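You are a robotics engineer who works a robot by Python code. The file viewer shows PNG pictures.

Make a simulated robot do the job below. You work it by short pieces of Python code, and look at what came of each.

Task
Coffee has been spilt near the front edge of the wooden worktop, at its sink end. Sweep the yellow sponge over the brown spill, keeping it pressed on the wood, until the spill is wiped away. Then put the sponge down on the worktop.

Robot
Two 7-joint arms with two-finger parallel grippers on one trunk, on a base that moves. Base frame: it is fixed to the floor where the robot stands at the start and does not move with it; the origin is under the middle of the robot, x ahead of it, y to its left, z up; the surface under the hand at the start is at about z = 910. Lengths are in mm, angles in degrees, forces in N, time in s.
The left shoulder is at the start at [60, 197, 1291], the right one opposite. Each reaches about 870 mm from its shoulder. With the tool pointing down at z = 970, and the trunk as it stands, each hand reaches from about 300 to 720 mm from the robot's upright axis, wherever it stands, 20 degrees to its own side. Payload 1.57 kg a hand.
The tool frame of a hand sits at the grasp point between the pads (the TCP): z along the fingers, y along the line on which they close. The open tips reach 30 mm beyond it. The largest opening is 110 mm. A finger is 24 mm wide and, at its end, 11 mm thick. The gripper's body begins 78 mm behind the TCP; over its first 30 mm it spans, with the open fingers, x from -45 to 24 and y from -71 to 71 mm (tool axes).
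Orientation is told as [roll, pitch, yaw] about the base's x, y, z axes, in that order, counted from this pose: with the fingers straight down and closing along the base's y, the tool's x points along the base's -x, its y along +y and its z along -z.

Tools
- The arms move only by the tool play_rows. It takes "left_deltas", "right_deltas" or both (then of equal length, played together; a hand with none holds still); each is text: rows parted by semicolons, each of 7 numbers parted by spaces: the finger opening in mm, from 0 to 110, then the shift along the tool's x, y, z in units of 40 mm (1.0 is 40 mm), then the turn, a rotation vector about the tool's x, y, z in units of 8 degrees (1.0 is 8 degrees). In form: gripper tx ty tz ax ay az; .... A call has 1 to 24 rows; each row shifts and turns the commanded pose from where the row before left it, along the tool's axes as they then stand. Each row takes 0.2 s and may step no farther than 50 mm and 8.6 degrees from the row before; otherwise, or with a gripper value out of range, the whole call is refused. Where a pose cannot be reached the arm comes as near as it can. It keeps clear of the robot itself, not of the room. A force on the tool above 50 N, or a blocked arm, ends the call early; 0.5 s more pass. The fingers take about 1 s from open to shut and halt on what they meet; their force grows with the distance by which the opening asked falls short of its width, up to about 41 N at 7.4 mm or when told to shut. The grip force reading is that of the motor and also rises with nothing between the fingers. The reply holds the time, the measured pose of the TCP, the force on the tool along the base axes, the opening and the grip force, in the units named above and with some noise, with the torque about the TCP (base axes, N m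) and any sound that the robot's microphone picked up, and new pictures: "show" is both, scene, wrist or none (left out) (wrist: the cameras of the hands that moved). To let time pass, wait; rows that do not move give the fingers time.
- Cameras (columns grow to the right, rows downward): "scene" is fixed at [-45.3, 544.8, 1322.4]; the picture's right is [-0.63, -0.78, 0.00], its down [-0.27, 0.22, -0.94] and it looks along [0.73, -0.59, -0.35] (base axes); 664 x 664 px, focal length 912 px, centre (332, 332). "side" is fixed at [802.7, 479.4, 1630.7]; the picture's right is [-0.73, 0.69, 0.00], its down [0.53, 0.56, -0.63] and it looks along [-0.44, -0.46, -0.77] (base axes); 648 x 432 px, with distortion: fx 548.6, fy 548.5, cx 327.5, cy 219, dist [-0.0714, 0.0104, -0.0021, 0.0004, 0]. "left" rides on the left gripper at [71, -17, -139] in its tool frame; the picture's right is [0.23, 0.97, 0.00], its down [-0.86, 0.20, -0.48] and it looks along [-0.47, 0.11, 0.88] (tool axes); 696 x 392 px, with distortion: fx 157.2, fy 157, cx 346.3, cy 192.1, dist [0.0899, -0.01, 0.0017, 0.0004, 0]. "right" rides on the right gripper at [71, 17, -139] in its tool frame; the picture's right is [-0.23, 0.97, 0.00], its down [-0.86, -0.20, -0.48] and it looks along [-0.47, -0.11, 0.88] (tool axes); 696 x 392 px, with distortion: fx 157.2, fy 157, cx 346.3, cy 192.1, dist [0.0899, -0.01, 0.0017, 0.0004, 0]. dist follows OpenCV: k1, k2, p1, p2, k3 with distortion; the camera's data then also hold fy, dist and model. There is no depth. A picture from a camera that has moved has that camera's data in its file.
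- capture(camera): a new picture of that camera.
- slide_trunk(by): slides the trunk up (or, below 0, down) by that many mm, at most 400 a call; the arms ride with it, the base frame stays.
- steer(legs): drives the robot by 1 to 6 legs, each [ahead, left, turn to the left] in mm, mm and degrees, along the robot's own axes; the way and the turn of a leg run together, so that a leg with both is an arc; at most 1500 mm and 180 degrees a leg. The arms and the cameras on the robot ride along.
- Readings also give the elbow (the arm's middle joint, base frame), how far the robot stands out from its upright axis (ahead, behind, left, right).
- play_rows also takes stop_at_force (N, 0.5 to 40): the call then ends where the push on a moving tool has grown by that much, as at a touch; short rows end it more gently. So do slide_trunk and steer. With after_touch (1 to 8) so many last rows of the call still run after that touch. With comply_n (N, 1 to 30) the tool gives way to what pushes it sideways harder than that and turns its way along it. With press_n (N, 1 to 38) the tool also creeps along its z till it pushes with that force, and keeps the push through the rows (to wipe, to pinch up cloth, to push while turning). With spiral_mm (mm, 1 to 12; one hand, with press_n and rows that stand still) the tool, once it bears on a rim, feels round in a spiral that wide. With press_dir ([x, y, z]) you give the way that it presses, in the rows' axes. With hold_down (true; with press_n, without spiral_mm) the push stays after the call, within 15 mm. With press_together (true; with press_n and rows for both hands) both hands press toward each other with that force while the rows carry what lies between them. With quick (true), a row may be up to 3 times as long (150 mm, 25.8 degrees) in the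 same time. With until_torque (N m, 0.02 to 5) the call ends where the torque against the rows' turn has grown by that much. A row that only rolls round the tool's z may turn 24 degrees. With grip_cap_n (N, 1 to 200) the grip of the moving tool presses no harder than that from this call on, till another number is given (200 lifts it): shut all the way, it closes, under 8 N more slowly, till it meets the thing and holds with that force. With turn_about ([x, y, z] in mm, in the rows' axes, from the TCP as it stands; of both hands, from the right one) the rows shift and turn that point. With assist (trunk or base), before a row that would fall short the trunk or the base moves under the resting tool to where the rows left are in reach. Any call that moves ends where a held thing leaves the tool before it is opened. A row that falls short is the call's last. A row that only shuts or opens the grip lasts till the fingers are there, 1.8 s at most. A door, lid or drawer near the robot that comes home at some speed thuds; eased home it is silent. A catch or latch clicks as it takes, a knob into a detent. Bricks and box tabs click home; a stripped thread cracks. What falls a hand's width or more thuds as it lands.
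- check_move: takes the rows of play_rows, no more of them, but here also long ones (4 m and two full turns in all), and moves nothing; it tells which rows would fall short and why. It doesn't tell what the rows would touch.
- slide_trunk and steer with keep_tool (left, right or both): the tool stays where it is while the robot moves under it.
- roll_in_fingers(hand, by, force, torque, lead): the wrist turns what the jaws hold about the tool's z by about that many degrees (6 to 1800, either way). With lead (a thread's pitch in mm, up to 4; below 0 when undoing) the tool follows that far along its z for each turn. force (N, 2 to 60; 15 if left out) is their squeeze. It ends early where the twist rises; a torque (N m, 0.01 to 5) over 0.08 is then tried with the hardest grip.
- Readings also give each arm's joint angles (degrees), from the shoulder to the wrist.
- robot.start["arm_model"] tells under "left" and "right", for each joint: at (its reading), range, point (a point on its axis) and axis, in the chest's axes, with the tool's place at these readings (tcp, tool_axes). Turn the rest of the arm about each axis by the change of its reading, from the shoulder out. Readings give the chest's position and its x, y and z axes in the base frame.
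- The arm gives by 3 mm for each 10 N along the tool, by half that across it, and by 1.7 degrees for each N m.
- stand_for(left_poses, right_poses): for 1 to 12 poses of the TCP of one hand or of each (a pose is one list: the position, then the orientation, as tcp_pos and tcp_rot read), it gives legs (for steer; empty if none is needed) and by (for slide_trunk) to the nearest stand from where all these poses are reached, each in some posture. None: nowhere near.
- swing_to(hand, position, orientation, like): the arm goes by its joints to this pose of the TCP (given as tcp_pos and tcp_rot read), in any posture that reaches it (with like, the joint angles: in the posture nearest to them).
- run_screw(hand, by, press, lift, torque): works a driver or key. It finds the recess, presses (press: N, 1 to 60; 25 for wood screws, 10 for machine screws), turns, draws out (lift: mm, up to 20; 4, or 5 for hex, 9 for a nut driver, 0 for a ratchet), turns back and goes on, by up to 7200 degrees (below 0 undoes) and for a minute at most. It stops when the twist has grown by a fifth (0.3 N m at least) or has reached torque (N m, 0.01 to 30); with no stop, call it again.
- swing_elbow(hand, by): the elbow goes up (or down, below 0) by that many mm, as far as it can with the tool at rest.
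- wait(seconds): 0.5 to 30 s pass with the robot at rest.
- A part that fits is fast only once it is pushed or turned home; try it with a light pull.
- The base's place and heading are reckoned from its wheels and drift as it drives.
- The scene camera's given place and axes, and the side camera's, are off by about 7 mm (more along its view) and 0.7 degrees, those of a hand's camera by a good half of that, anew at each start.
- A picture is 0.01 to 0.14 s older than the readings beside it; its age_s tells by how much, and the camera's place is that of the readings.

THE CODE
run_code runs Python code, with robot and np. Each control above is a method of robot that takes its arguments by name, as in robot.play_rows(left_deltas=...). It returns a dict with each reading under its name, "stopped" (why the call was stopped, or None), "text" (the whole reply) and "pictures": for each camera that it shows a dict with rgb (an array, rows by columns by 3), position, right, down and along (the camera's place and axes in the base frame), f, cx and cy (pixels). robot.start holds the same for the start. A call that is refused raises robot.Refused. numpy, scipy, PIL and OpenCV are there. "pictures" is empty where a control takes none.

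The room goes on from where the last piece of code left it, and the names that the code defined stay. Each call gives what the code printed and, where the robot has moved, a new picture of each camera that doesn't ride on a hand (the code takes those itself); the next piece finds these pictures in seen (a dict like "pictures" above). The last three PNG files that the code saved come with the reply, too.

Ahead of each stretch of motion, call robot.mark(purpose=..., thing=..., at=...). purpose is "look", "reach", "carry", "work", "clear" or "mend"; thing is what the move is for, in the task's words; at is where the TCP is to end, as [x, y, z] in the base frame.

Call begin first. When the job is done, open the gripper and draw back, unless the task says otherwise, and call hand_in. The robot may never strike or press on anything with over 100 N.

Request:
begin()

```text
The code runs in /workdir/runs/start0.
clock: 0.0
left_tcp_pos: [428.9, 307.9, 1188.4]
left_tcp_rot: [-0.1, 0.0, 0.0]
left_wrist_force: [-0.2, -0.1, -0.3]
left_ft_torque: [0.02, -0.02, 0.01]
left_finger_gap: 110.2
left_grip_force: 0.1
left_joint angles: [15.7, 14.2, -1.1, 111.2, 0.3, 54.5, -17.0]
left_elbow: [165.9, 228.9, 1585.9]
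right_tcp_pos: [381.5, -14.5, 1183.2]
right_tcp_rot: [-0.1, 0.0, 0.1]
right_wrist_force: [-0.7, -0.5, 0.2]
right_ft_torque: [0.0, -0.04, -0.01]
right_finger_gap: 109.8
right_grip_force: 0.0
right_joint angles: [-20.5, 12.4, 10.4, 115.3, -2.9, 52.6, 32.4]
right_elbow: [151.6, -161.0, 1583.7]
trunk travel left (down, up): [-786.0, 204.0]
robot x, y, heading: [3.7, -2.5, 0.1]
stands out: [479.0, 290.0, 379.0, 282.0]
chest position: [2.9, 1.6, 1290.0]
chest axes: [[1.0, 0.0, -0.0018], [0.0, 1.0, -0.0009], [0.0018, 0.0009, 1.0]]
at 0 s; pictures: scene, side
```

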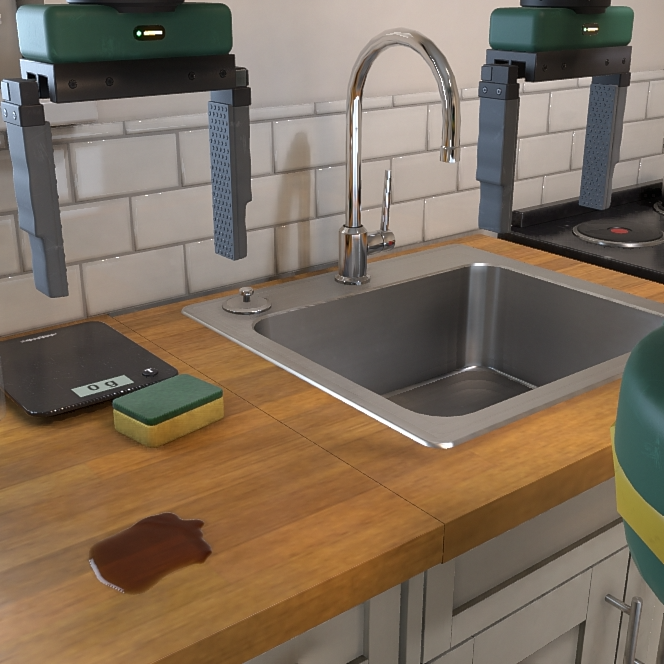

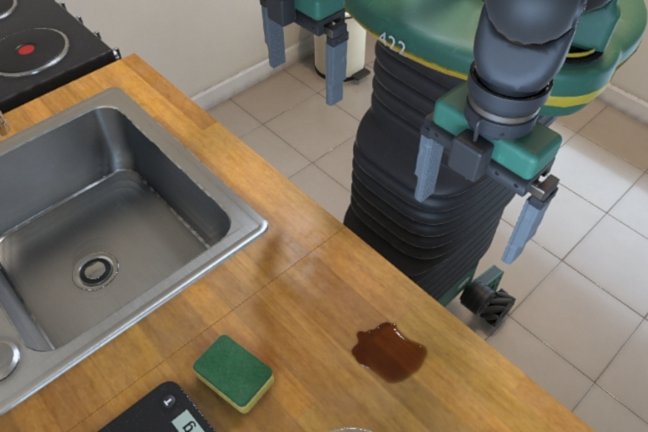

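```python
from PIL import Image
import cv2
print(robot.start.keys())
P={}
for c in ['scene','side','left','right']:
    r=robot.capture(camera=c)
    P[c]=r['pictures'][c]
    print(c,{k:v for k,v in P[c].items() if k!='rgb'})
def save(p,name,crop=None,s=2):
    im=Image.fromarray(np.asarray(p['rgb']).astype(np.uint8))
    if crop: im=im.crop(crop)
    im=im.resize((int(im.width*s),int(im.height*s)),Image.LANCZOS); im.save(name)
save(P['left'],'l.png',s=2)
save(P['scene'],'sc.png',(0,300,332,632),3)
save(P['side'],'si.png',(150,270,450,432),4)
```

```text
dict_keys(['stopped', 'text', 'clock', 'left_tcp_pos', 'left_tcp_rot', 'left_wrist_force', 'left_ft_torque', 'left_finger_gap', 'left_grip_force', 'left_joint angles', 'left_elbow', 'right_tcp_pos', 'right_tcp_rot', 'right_wrist_force', 'right_ft_torque', 'right_finger_gap', 'right_grip_force', 'right_joint angles', 'right_elbow', 'trunk travel left (down, up)', 'robot x, y, heading', 'stands out', 'chest position', 'chest axes', 'pictures', 'arm_model'])
scene {'position': array([ -45.3,  544.8, 1322.4]), 'right': array([-0.627, -0.779,  0.   ]), 'down': array([-0.2748,  0.2212, -0.9357]), 'along': array([ 0.729 , -0.5867, -0.3527]), 'f': 912.2, 'cx': 332.0, 'cy': 332.0, 'age_s': 0.028}
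side {'position': array([ 802.7,  479.4, 1630.7]), 'right': array([-0.7258,  0.6879,  0.    ]), 'down': array([ 0.5322,  0.5615, -0.6336]), 'along': array([-0.4359, -0.4599, -0.7737]), 'f': 548.6, 'cx': 327.5, 'cy': 219.0, 'fy': 548.5, 'dist': array([-0.0714,  0.0104, -0.0021,  0.0004,  0.    ]), 'model': 'radial', 'age_s': 0.038}
left {'position': array([ 356.9,  291.6, 1327.1]), 'right': array([-0.2274,  0.9738, -0.0022]), 'down': array([0.8554, 0.2008, 0.4775]), 'along': array([ 0.4655,  0.1068, -0.8786]), 'f': 157.2, 'cx': 346.3, 'cy': 192.1, 'fy': 157.0, 'dist': array([ 0.0899, -0.01  ,  0.0017,  0.0004,  0.    ]), 'model': 'radial', 'age_s': 0.017}
right {'position': array([ 310.2,    3.9, 1320.8]), 'right': array([ 0.2274,  0.9738, -0.0031]), 'down': array([ 0.8554, -0.1982,  0.4784]), 'along': array([ 0.4653, -0.1115, -0.8781]), 'f': 157.2, 'cx': 346.3, 'cy': 192.1, 'fy': 157.0, 'dist': array([ 0.0899, -0.01  ,  0.0017,  0.0004,  0.    ]), 'model': 'radial', 'age_s': 0.029}
at 0 s; pictures: l.png, sc.png, si.png
```

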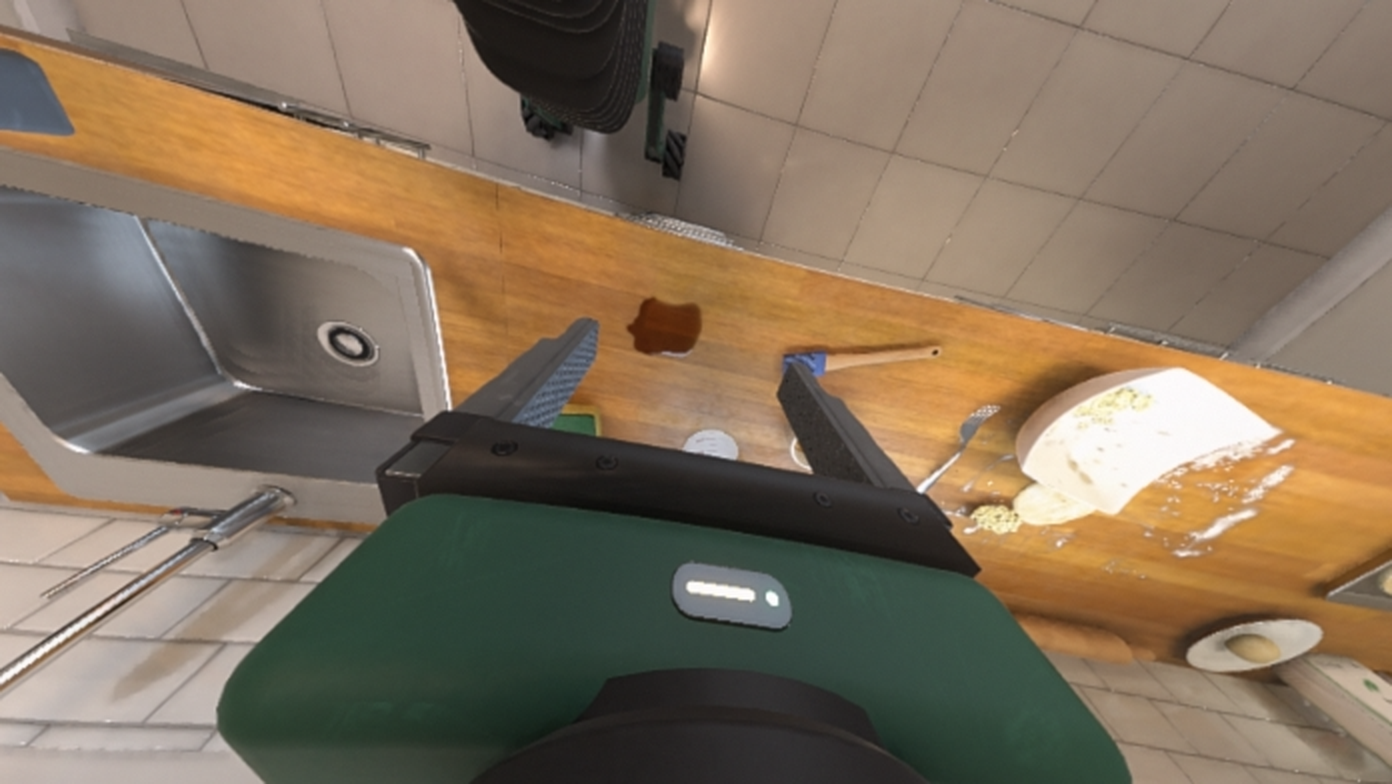

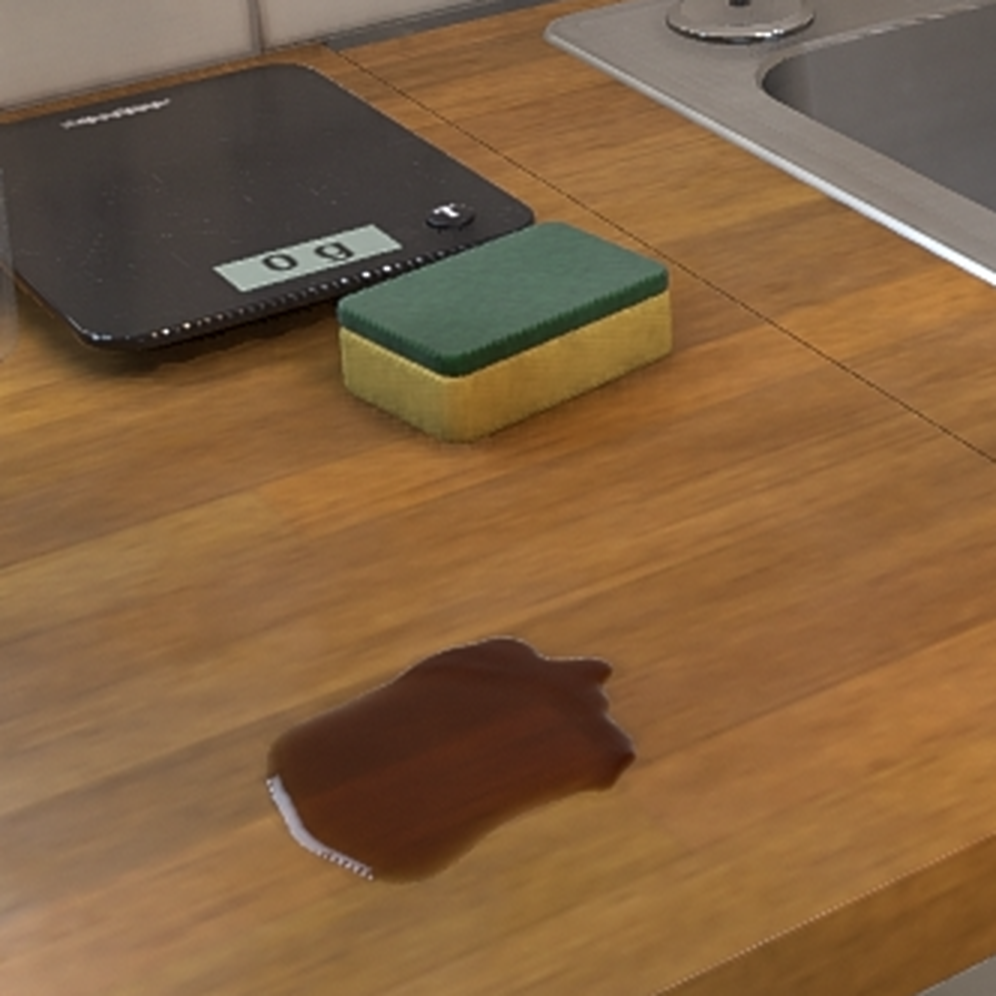

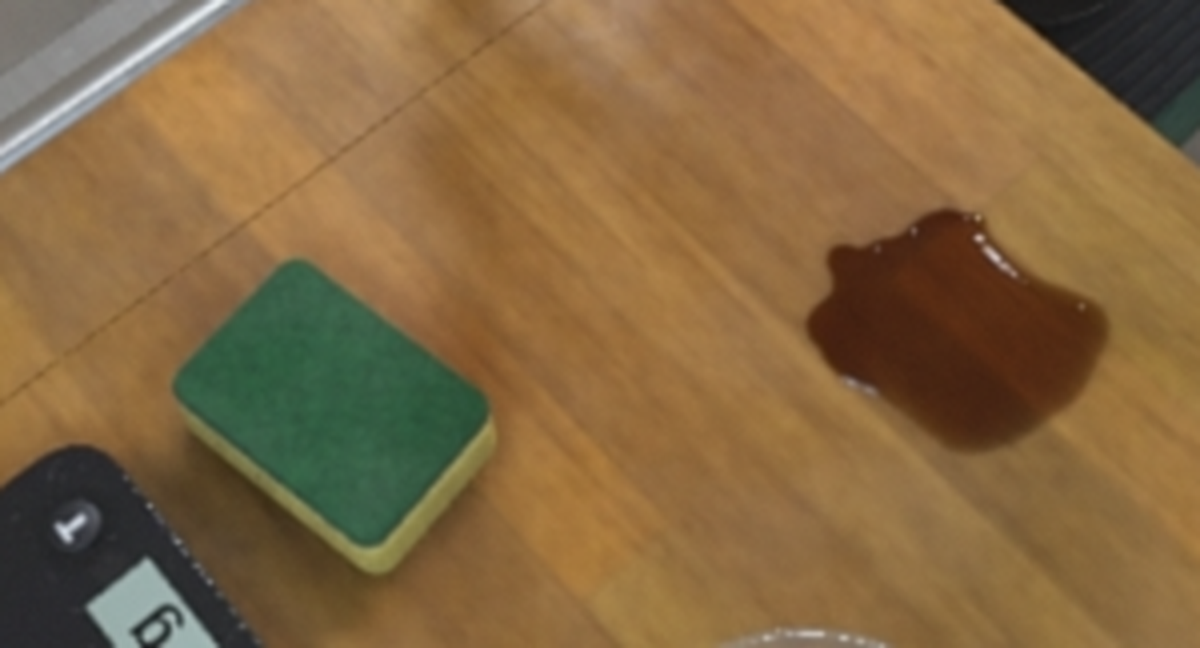

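```python
def Kd(p):
    K=np.array([[p['f'],0,p['cx']],[0,p.get('fy',p['f']),p['cy']],[0,0,1.]])
    d=np.array(p.get('dist',np.zeros(5)),float)
    return K,d
def Rc(p): return np.stack([p['right'],p['down'],p['along']],1)
def ray(p,u,v):
    K,d=Kd(p)
    n=cv2.undistortPointsIter(np.array([[[u,v]]],float),K,d,None,None,(cv2.TERM_CRITERIA_COUNT|cv2.TERM_CRITERIA_EPS,100,1e-9))[0,0]
    w=Rc(p)@np.array([n[0],n[1],1]); return np.array(p['position'],float),w/np.linalg.norm(w)
def onz(p,u,v,z):
    o,w=ray(p,u,v); return o+w*(z-o[2])/w[2]
def tri(*obs):
    A=np.zeros((3,3));b=np.zeros(3);rs=[]
    for p,u,v in obs:
        o,w=ray(p,u,v);M=np.eye(3)-np.outer(w,w);A+=M;b+=M@o;rs.append((o,M))
    X=np.linalg.solve(A,b); return X,[round(float(np.linalg.norm(M@(X-o))),1) for o,M in rs]
def proj(p,X):
    X=np.asarray(X,float).reshape(-1,3)
    c=(X-p['position'])@Rc(p)
    x=c[:,0]/c[:,2];y=c[:,1]/c[:,2]
    K,d=Kd(p);r2=x*x+y*y
    f=1+d[0]*r2+d[1]*r2**2+d[4]*r2**3
    xd=x*f+2*d[2]*x*y+d[3]*(r2+2*x*x);yd=y*f+d[2]*(r2+2*y*y)+2*d[3]*x*y
    uv=np.stack([K[0,0]*xd+K[0,2],K[1,1]*yd+K[1,2]],1)
    uv[(c[:,2]<=0)|(r2>7)]=-1000
    return uv
def ortho(p,z,x0=250,x1=800,y0=0,y1=550,s=2,grid=True):
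    xs=np.arange(x1,x0,-1/s);ys=np.arange(y1,y0,-1/s)
    Y,X=np.meshgrid(ys,xs)
    uv=proj(p,np.stack([X.ravel(),Y.ravel(),np.full(X.size,z)],1)).astype(np.float32)
    im=cv2.remap(np.asarray(p['rgb']).astype(np.uint8),uv[:,0].reshape(X.shape),uv[:,1].reshape(X.shape),cv2.INTER_CUBIC)
    if grid:
        for x in range(int(np.ceil(x0/50)*50),x1,50):
            r=int((x1-x)*s);im[r:r+1,::3]=(0,255,255);cv2.putText(im,str(x),(2,r-2),0,.4,(255,255,255))
        for y in range(int(np.ceil(y0/50)*50),y1,50):
            c=int((y1-y)*s);im[::3,c:c+1]=(0,255,255);cv2.putText(im,str(y),(c+2,12),0,.4,(255,255,255))
    return im
np.set_printoptions(precision=1,suppress=True)
sc=lambda u,v:(P['scene'],u/3-.5,300+v/3-.5)
si=lambda u,v:(P['side'],150+u/4-.5,270+v/4-.5)
print('spill nub',tri(sc(610,665),si(833,248)))
print('spill nub2',tri(sc(635,755),si(945,208)))
for a,b in [((455,366),(497,406)),((673,268),(297,252)),((553,217),(168,386)),((331,305),(370,553))]:
    print(tri(sc(*a),si(*b)), onz(*sc(*a),940), onz(*si(*b),940))
Image.fromarray(np.hstack([ortho(P['scene'],910,s=1.5),ortho(P['side'],910,s=1.5)])).save('o1.png')
Image.fromarray(np.hstack([ortho(P['left'],910,s=1.5),ortho(P['right'],910,s=1.5)])).save('o2.png')
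save(P['right'],'r.png')
```

```text
spill nub (array([512.9, 233.9, 920.1]), [4.8, 4.8])
spill nub2 (array([472.1, 251.1, 920.8]), [4.7, 4.7])
(array([646.2, 207.1, 948.8]), [5.9, 5.9]) [665.6 191.6 940. ] [646.1 209.9 940. ]
(array([660.8, 118.4, 951.4]), [5.2, 5.2]) [686.2  97.7 940. ] [660.3 118.1 940. ]
(array([722.2, 128.3, 951.5]), [5.8, 5.8]) [750.3 107.1 940. ] [722.6 128.7 940. ]
(array([708.1, 218.1, 950.1]), [6.0, 6.0]) [731.8 201.6 940. ] [708.3 220.5 940. ]
at 0 s; pictures: o1.png, o2.png, r.png
```

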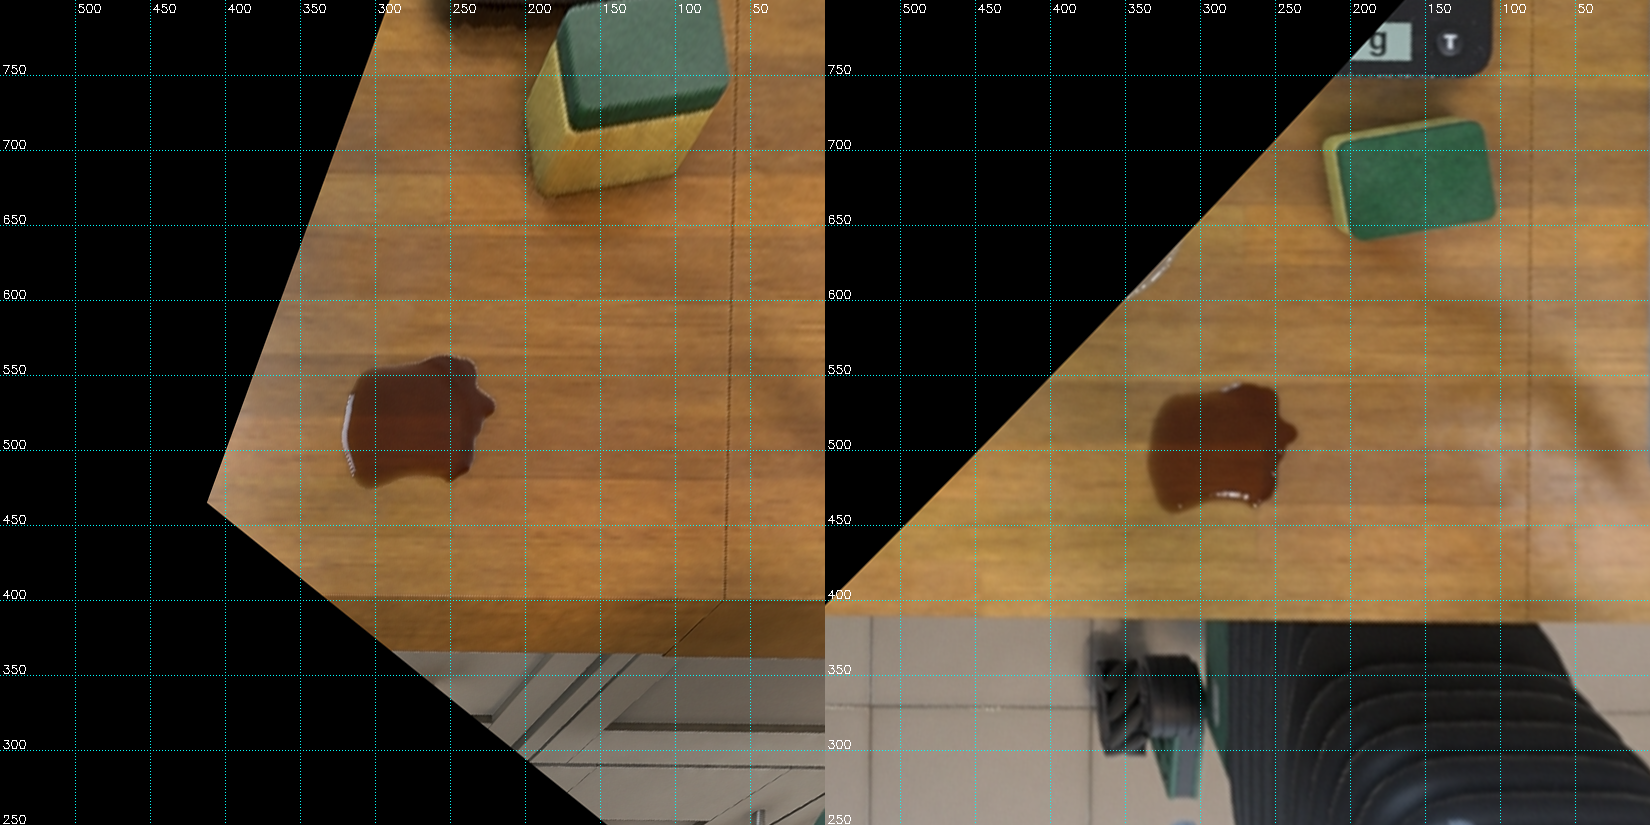

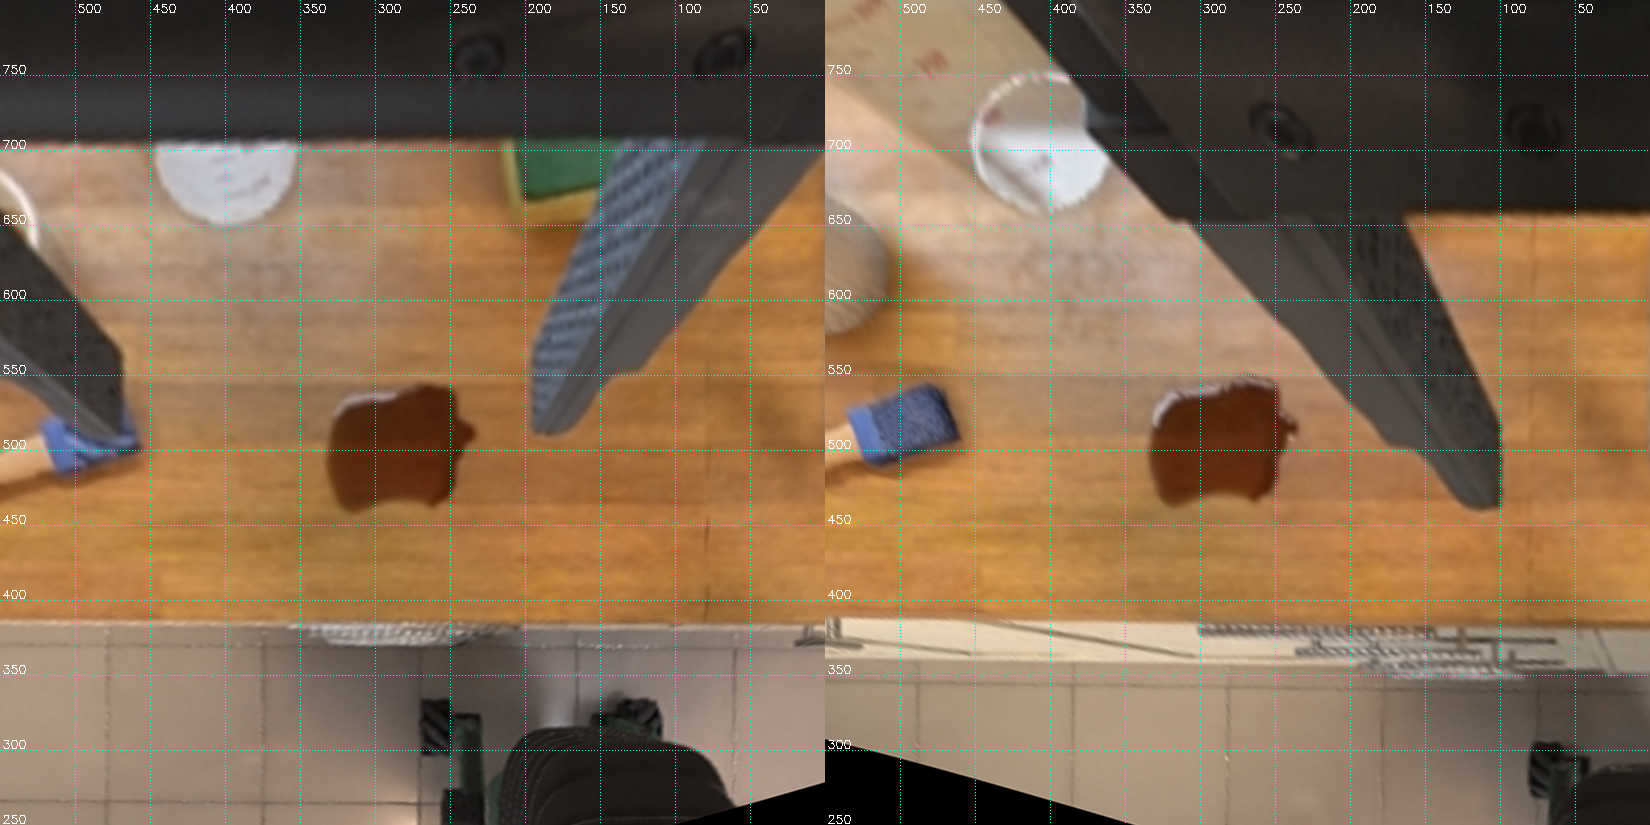

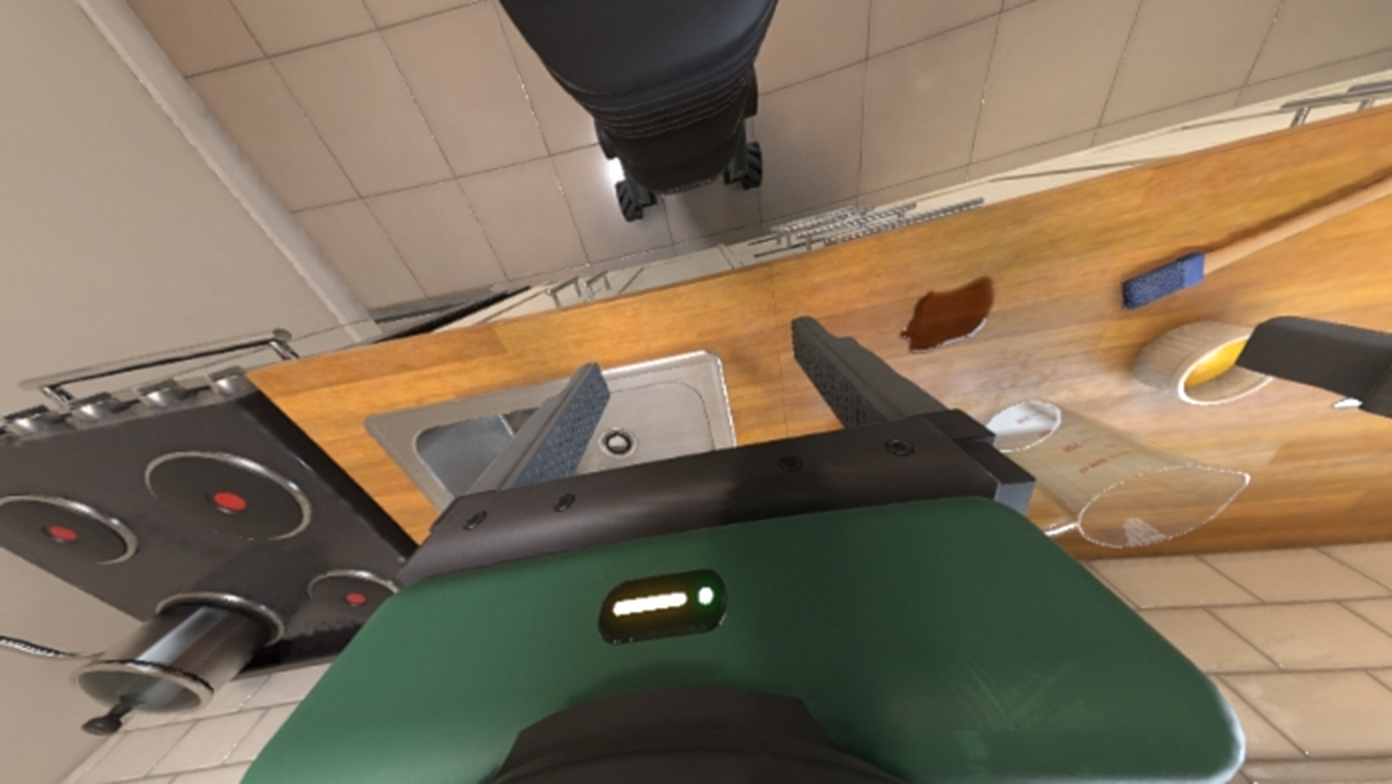

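```python
from scipy.spatial.transform import Rotation as Rot
from scipy.optimize import least_squares
# correct scene camera with table features seen by side cam
pairs=[(sc(610,665),si(833,248)),(sc(635,755),si(945,208)),((P['scene'],443,523),(P['side'],344,225))]
pts=[onz(*b,910) for a,b in pairs]; print(pts)
def adj(p,q):
    R=Rot.from_rotvec(np.radians(q[3:])).as_matrix();n=dict(p)
    n['position']=p['position']+q[:3]
    for k in('right','down','along'): n[k]=R@p[k]
    return n
tips=[(np.array([428.9,307.9+60.5,1158.4]),(51,293)),(np.array([428.9,307.9-60.5,1158.4]),(231,257)),(np.array([381.5,-14.5+60.5,1153.2]),(495,230)),(np.array([381.5,-14.5-60.5,1153.2]),(595,207))]
def res(q):
    n=adj(P['scene'],q);r=[]
    for (a,b),X in zip(pairs,pts): r+=list((proj(n,X)[0]-a[1:])/2)
    for X,uv in tips: r+=list((proj(n,X)[0]-uv)/2)
    return np.r_[r,q[:3]/7,q[3:]/.7]
s=least_squares(res,np.zeros(6));Q=s.x;print(Q,s.fun)
SC=adj(P['scene'],Q)
sc2=lambda u,v:(SC,u/3-.5,300+v/3-.5)
for a,b in [((455,366),(497,406)),((673,268),(297,252)),((553,217),(168,386)),((331,305),(370,553))]:
    print(tri(sc2(*a),si(*b)))
for z in (1020,1050,1080):
    print(z,'rim side',onz(P['side'],352,427,z),'spout',onz(P['right'],624,238,z),'rim',onz(P['right'],539,260,z),onz(P['right'],570,234,z),onz(P['right'],570,273,z),'handle',onz(P['right'],525,267,z))
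Image.fromarray(np.hstack([ortho(SC,941,600,800,80,260,s=3),ortho(P['side'],941,600,800,80,260,s=3),ortho(P['left'],941,600,800,80,260,s=3)])).save('o1.png')
R0=np.diag([-1.,1,-1])
def Rt(rpy): return Rot.from_euler('xyz',rpy,degrees=True).as_matrix()@R0
def rows(p0,r0,way):
    # way: list of (pos,rpy,grip)
    p=np.array(p0,float);R=Rt(r0);out=[]
    for q,rp,g in way:
        q=np.array(q,float);Rn=Rt(rp)
        t=R.T@(q-p)/40;a=np.degrees(Rot.from_matrix(R.T@Rn).as_rotvec())/8
        out.append(f"{g:.1f} "+" ".join(f"{v:.4f}" for v in np.r_[t,a]));p,R=q,Rn
    return "; ".join(out)
st=robot.start
for yaw in (8.7,-81.3,98.7):
    print(yaw,robot.check_move(left_deltas=rows(st['left_tcp_pos'],st['left_tcp_rot'],[([684,169,1030],[0,0,yaw],110),([684,169,950],[0,0,yaw],110),([684,169,980],[0,0,yaw],110),([500,200,950],[0,0,yaw],110),([460,350,950],[0,0,yaw],110)]))['text'])
```

```text
[array([510.7, 235.4, 910. ]), array([469. , 252.4, 910. ]), array([385.5,  79.6, 910. ])]
[-13.7   6.7   5.3   0.3   0.5   0.3] [-0.9  0.3 -0.7  0.8  0.6 -0.   0.6  0.1 -0.1 -0.4  0.1 -0.3  0.2 -0.5
 -2.   1.   0.8  0.4  0.8  0.5]
(array([645.6, 208.3, 939.3]), [1.3, 1.3])
(array([660.5, 118.3, 942. ]), [0.7, 0.7])
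(array([722.6, 128.6, 941.9]), [1.0, 1.0])
(array([708.1, 219.7, 940.4]), [1.0, 1.0])
1020 rim side [ 644.1  351.4 1020. ] spout [ 713.6  524.5 1020. ] rim [ 764.   388.5 1020. ] [ 683.2  424.  1020. ] [ 824.9  466.4 1020. ] handle [ 787.2  364.8 1020. ]
1050 rim side [ 651.8  357.7 1050. ] spout [ 673.3  472.6 1050. ] rim [ 718.7  350.1 1050. ] [ 646.   382.1 1050. ] [ 773.6  420.3 1050. ] handle [ 739.7  328.8 1050. ]
1080 rim side [ 659.6  364.  1080. ] spout [ 633.1  420.7 1080. ] rim [ 673.5  311.8 1080. ] [ 608.8  340.2 1080. ] [ 722.3  374.2 1080. ] handle [ 692.1  292.8 1080. ]
8.7 left hand would fall short: row 2, 3 (row 2: the arm is stretched; short by 41.0 mm and 0.0 degrees; another posture of the arm reaches the last pose; with assist the robot looks for a place from which the rows are in reach)
-81.3 left hand would fall short: row 2, 3 (row 2: the arm is stretched; short by 37.0 mm and 0.0 degrees; another posture of the arm reaches the last pose; with assist the robot looks for a place from which the rows are in reach)
98.7 left hand would fall short: row 2, 3 (row 2: the arm is stretched; short by 40.0 mm and 0.0 degrees; another posture of the arm reaches the last pose; with assist the robot looks for a place from which the rows are in reach)
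at 0 s; pictures: scene, side, o1.png
```

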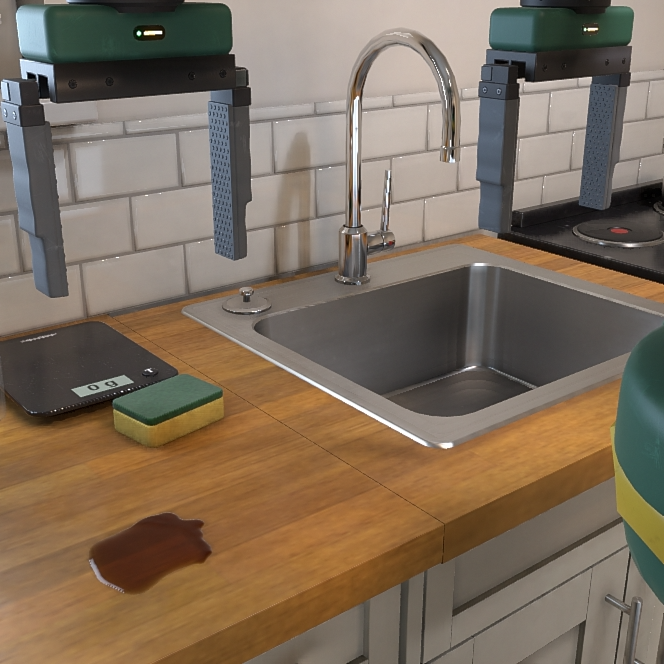

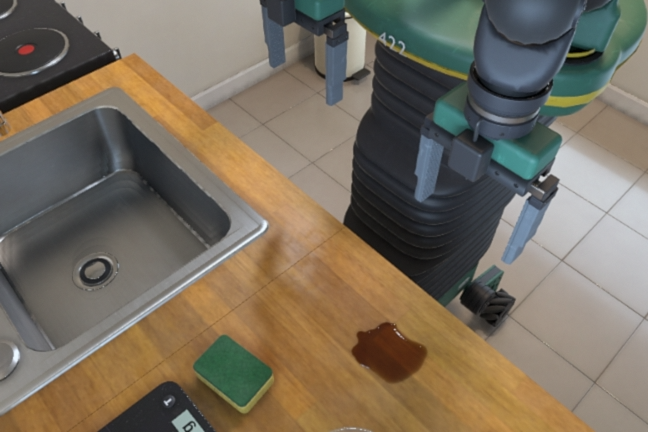

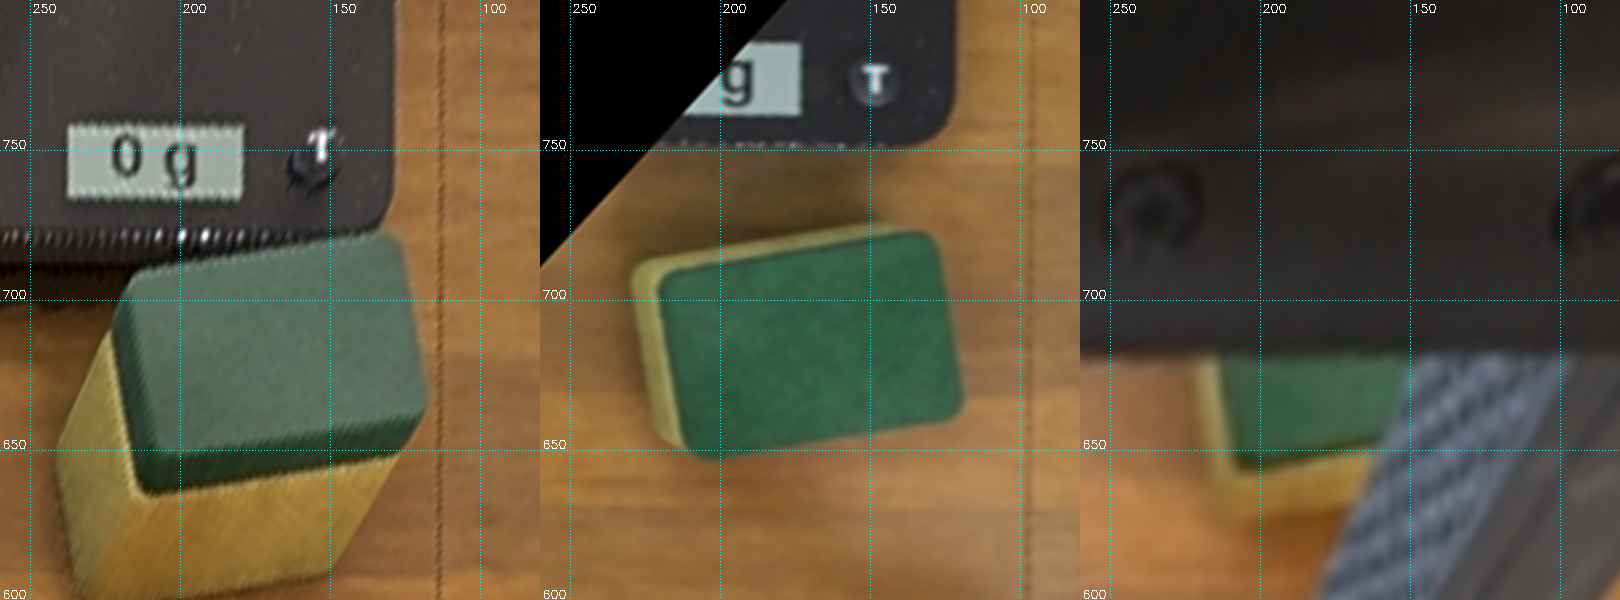

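```python
print(st['arm_model']['left'])
for yaw in (9.5,-80.5):
    print(robot.stand_for(left_poses=[[685,169,945,0,0,yaw],[685,169,1030,0,0,yaw],[470,200,945,0,0,yaw],[470,360,945,0,0,yaw],[540,360,945,0,0,yaw]]))
    for z in (1030,1000,970,950):
        print(z,robot.check_move(left_deltas=rows(st['left_tcp_pos'],st['left_tcp_rot'],[([685,169,1050],[0,0,yaw],110),([685,169,z],[0,0,yaw],110)]))['text'])
```

```text
{'at': [15.73, 14.16, -1.09, 111.24, 0.33, 54.53, -16.99], 'range': [[-129.0, 129.0], [-18.0, 155.0], [-147.0, 147.0], [2.0, 147.0], [-164.0, 164.0], [-115.0, 115.0], [-172.0, 172.0]], 'point': [[57.9, 196.1, -98.7], [57.7, 196.0, 1.3], [79.5, 202.1, 91.7], [163.3, 226.3, 294.0], [260.2, 255.7, 265.7], [424.5, 305.9, 144.2], [424.7, 306.0, 74.2]], 'axis': [[-0.0018, -0.0009, 1.0], [-0.2711, 0.9626, 0.0004], [-0.2338, -0.0654, -0.9701], [-0.2888, 0.9574, 0.005], [-0.7806, -0.2385, 0.5777], [-0.292, 0.9564, 0.0003], [-0.0029, -0.0013, 1.0]], 'slides': [False, False, False, False, False, False, False], 'tcp': [425.2, 306.2, -98.8], 'tool_axes': [[-1.0, 0.0002, -0.0029], [0.0002, 1.0, 0.0013], [0.0029, 0.0013, -1.0]]}
{'stopped': None, 'text': 'legs: [[150.0, 0.0, 0.0]]\nby: 0.0', 'legs': [[150.0, 0.0, 0.0]], 'by': 0.0, 'pictures': {}}
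1030 every row is in reach
1000 every row is in reach
970 left hand would fall short: row 2 (row 2: the arm is stretched; short by 30.0 mm and 0.0 degrees; the last pose is in reach with the trunk moved by -50.0 mm; with assist the robot looks for a place from which the rows are in reach)
950 left hand would fall short: row 2 (row 2: the arm is stretched; short by 50.0 mm and 0.0 degrees; the last pose is in reach with the trunk moved by -100.0 mm; with assist the robot looks for a place from which the rows are in reach)
{'stopped': None, 'text': 'legs: [[150.0, 0.0, 0.0]]\nby: 0.0', 'legs': [[150.0, 0.0, 0.0]], 'by': 0.0, 'pictures': {}}
1030 every row is in reach
1000 every row is in reach
970 left hand would fall short: row 2 (row 2: the arm is stretched; short by 30.0 mm and 0.0 degrees; the last pose is in reach with the trunk moved by -50.0 mm; with assist the robot looks for a place from which the rows are in reach)
950 left hand would fall short: row 2 (row 2: the arm is stretched; short by 50.0 mm and 0.0 degrees; the last pose is in reach with the trunk moved by -100.0 mm; with assist the robot looks for a place from which the rows are in reach)
at 0 s; pictures: scene, side
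```

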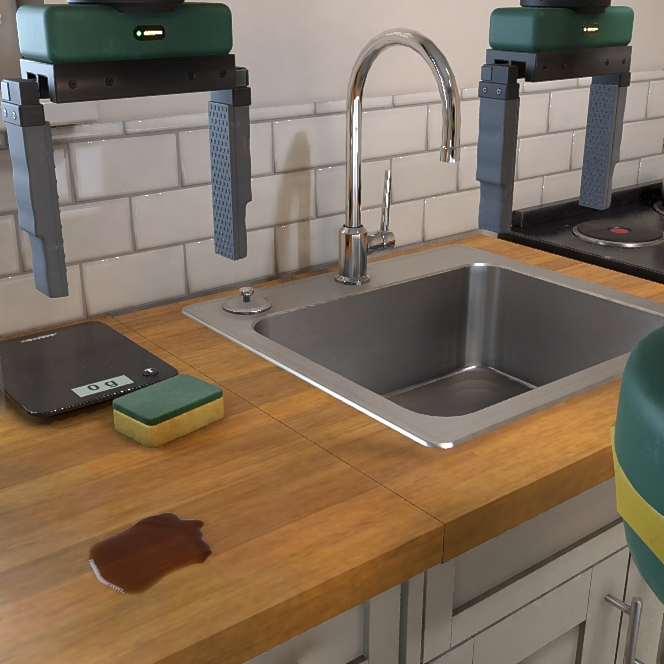

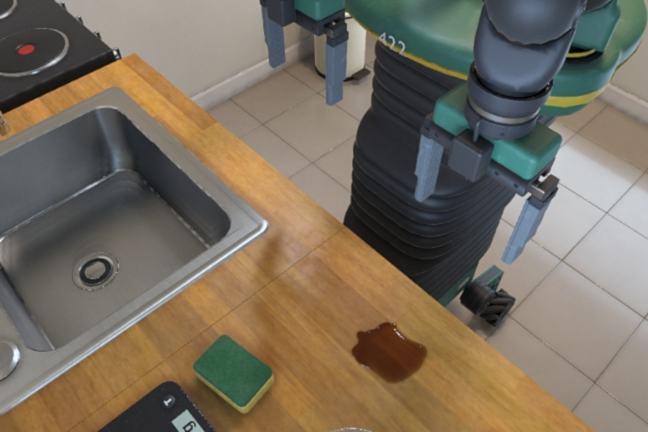

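```python
def bez(ctrl,r0,r1,g0,g1,n):
    ctrl=np.array(ctrl,float);ts=np.linspace(0,1,400)
    def B(t):
        c=ctrl.copy()
        while len(c)>1:c=c[:-1]*(1-t)+c[1:]*t
        return c[0]
    pts=np.array([B(t) for t in ts]);L=np.r_[0,np.cumsum(np.linalg.norm(np.diff(pts,axis=0),axis=1))]
    way=[]
    for i in range(1,n+1):
        s=.5-.5*np.cos(np.pi*i/n)
        way.append((np.array([np.interp(s*L[-1],L,pts[:,k]) for k in range(3)]),np.array(r0)*(1-s)+np.array(r1)*s,g0+(g1-g0)*s))
    return way
def show(r):
    print('stopped',r['stopped'],*[f"{k}={r[k]}" for k in('clock','left_tcp_pos','left_tcp_rot','left_wrist_force','left_ft_torque','left_finger_gap','left_grip_force','left_joint angles','chest position')],sep='\n ')
RG=[0,-15,9.5]
p0=st['left_tcp_pos'];r0=st['left_tcp_rot']
H=[674,167,1005]
txt=rows(p0,r0,bez([p0,[630,175,1130],H],r0,RG,110,110,13))
c=robot.check_move(left_deltas=txt)['text'];print(c)
print(robot.check_move(left_deltas=rows(p0,r0,[(H,RG,110),([680,168,945],RG,110),([680,168,975],RG,110),([520,170,945],[0,-15,0],110),([520,360,945],[0,-15,0],110),([465,360,945],[0,-15,0],110),([465,170,945],[0,-15,0],110)]))['text'])
if 'every row' in c:
    robot.mark(purpose='reach',thing='yellow sponge',at=[680,168,950])
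    r=robot.play_rows(left_deltas=txt,show='wrist');show(r)
    W=r['pictures']['left'];save(W,'l.png',s=2)
    Image.fromarray(ortho(W,941,600,800,80,260,s=4)).save('o1.png')
```

```text
every row is in reach
every row is in reach
stopped
 None
 clock=3.8
 left_tcp_pos=[673.4, 167.4, 1007.0]
 left_tcp_rot=[0.0, -14.9, 9.3]
 left_wrist_force=[-0.8, -0.5, 0.9]
 left_ft_torque=[0.05, -0.01, 0.02]
 left_finger_gap=110.2
 left_grip_force=0.0
 left_joint angles=[-6.0, 60.9, -3.0, 68.3, -1.7, 36.4, 15.4]
 chest position=[3.7, -0.1, 1289.9]
at 4 s; pictures: scene, side, l.png, o1.png
```

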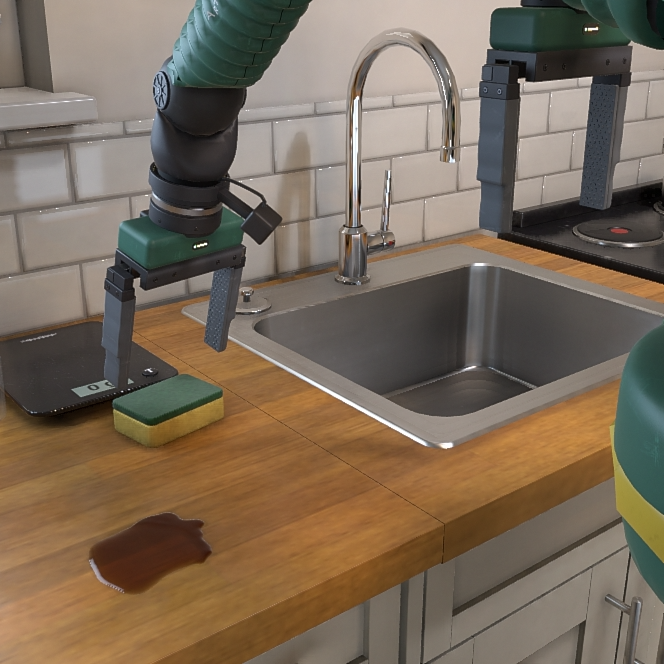

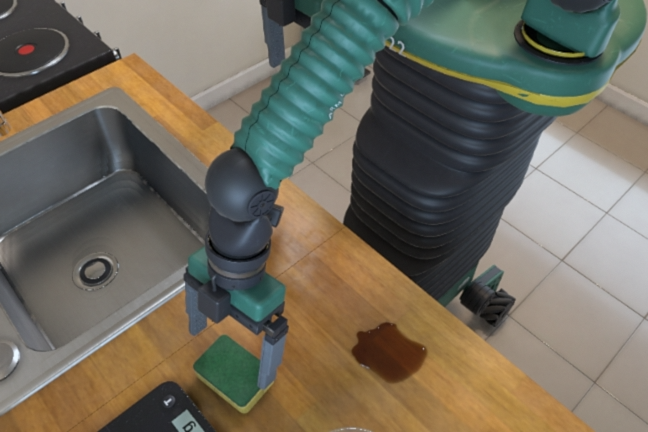

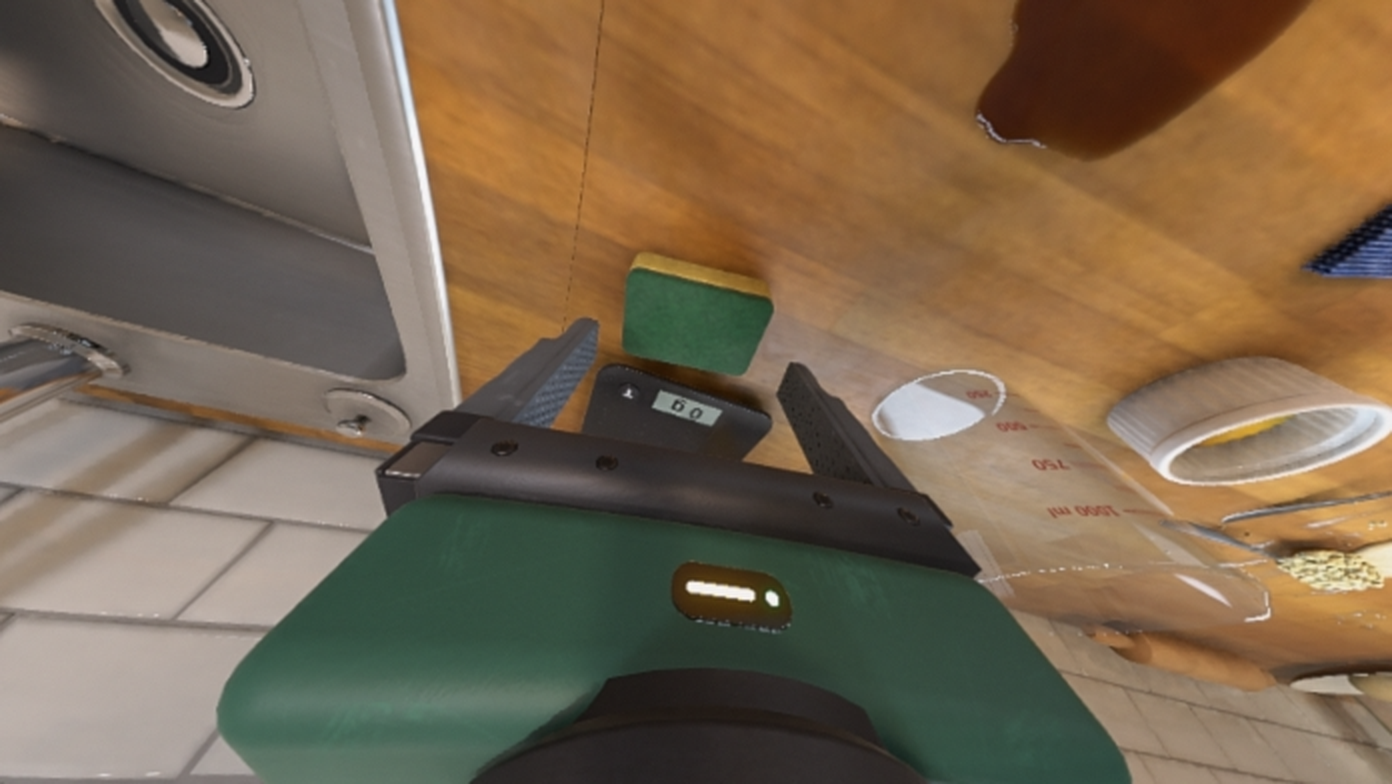

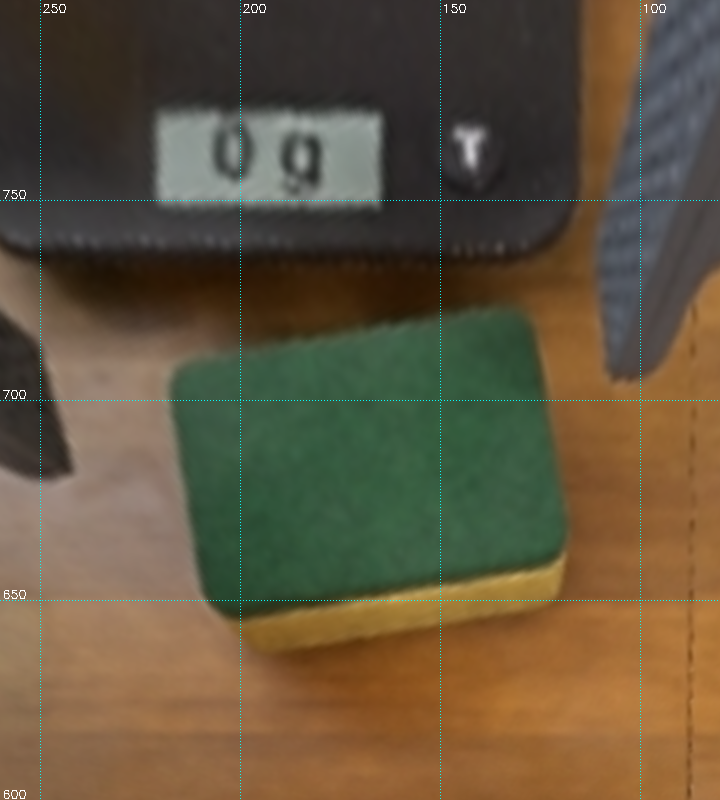

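```python
R=Rt(r['left_tcp_rot']);p=np.array(r['left_tcp_pos'])
im=cv2.resize(np.asarray(W['rgb'])[110:230,260:440].astype(np.uint8),None,fx=7,fy=7,interpolation=cv2.INTER_CUBIC)
for t in [(x,y,z) for x in(-12,12) for y in(-55,55) for z in (30,0)]:
    X=p+R@np.array(t);uv=proj(W,X)[0];print(t,X,onz(W,*uv,941))
    cv2.circle(im,(int((uv[0]+.5-260)*7),int((uv[1]+.5-110)*7)),3,(255,0,0),-1)
Image.fromarray(im).save('l.png')
S=adj(seen['scene'],Q)
im=cv2.resize(np.asarray(S['rgb'])[290:460,80:260].astype(np.uint8),None,fx=6,fy=6,interpolation=cv2.INTER_CUBIC)
for t in [(x,y,z) for x in(-12,12) for y in(-55,55) for z in (30,0)]:
    X=p+R@np.array(t);uv=proj(S,X)[0]
    cv2.circle(im,(int((uv[0]+.5-80)*6),int((uv[1]+.5-290)*6)),3,(255,0,0),-1)
Image.fromarray(im).save('sc.png')
```

```text
(-12, -55, 30) [701.3 116.2 981.1] [738.3 111.2 941. ]
(-12, -55, 0) [ 693.7  115.  1010.1] [769.2 103.3 941. ]
(-12, 55, 30) [683.6 224.8 981.1] [715.4 250.7 941. ]
(-12, 55, 0) [ 676.   223.6 1010.1] [740.4 279.  941. ]
(12, -55, 30) [678.5 112.5 974.9] [703.1 107.6 941. ]
(12, -55, 0) [ 670.8  111.2 1003.9] [723.8  99.2 941. ]
(12, 55, 30) [660.7 221.  974.9] [681.2 241.2 941. ]
(12, 55, 0) [ 653.1  219.8 1003.9] [696.5 265.7 941. ]
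at 4 s; pictures: l.png, sc.png
```

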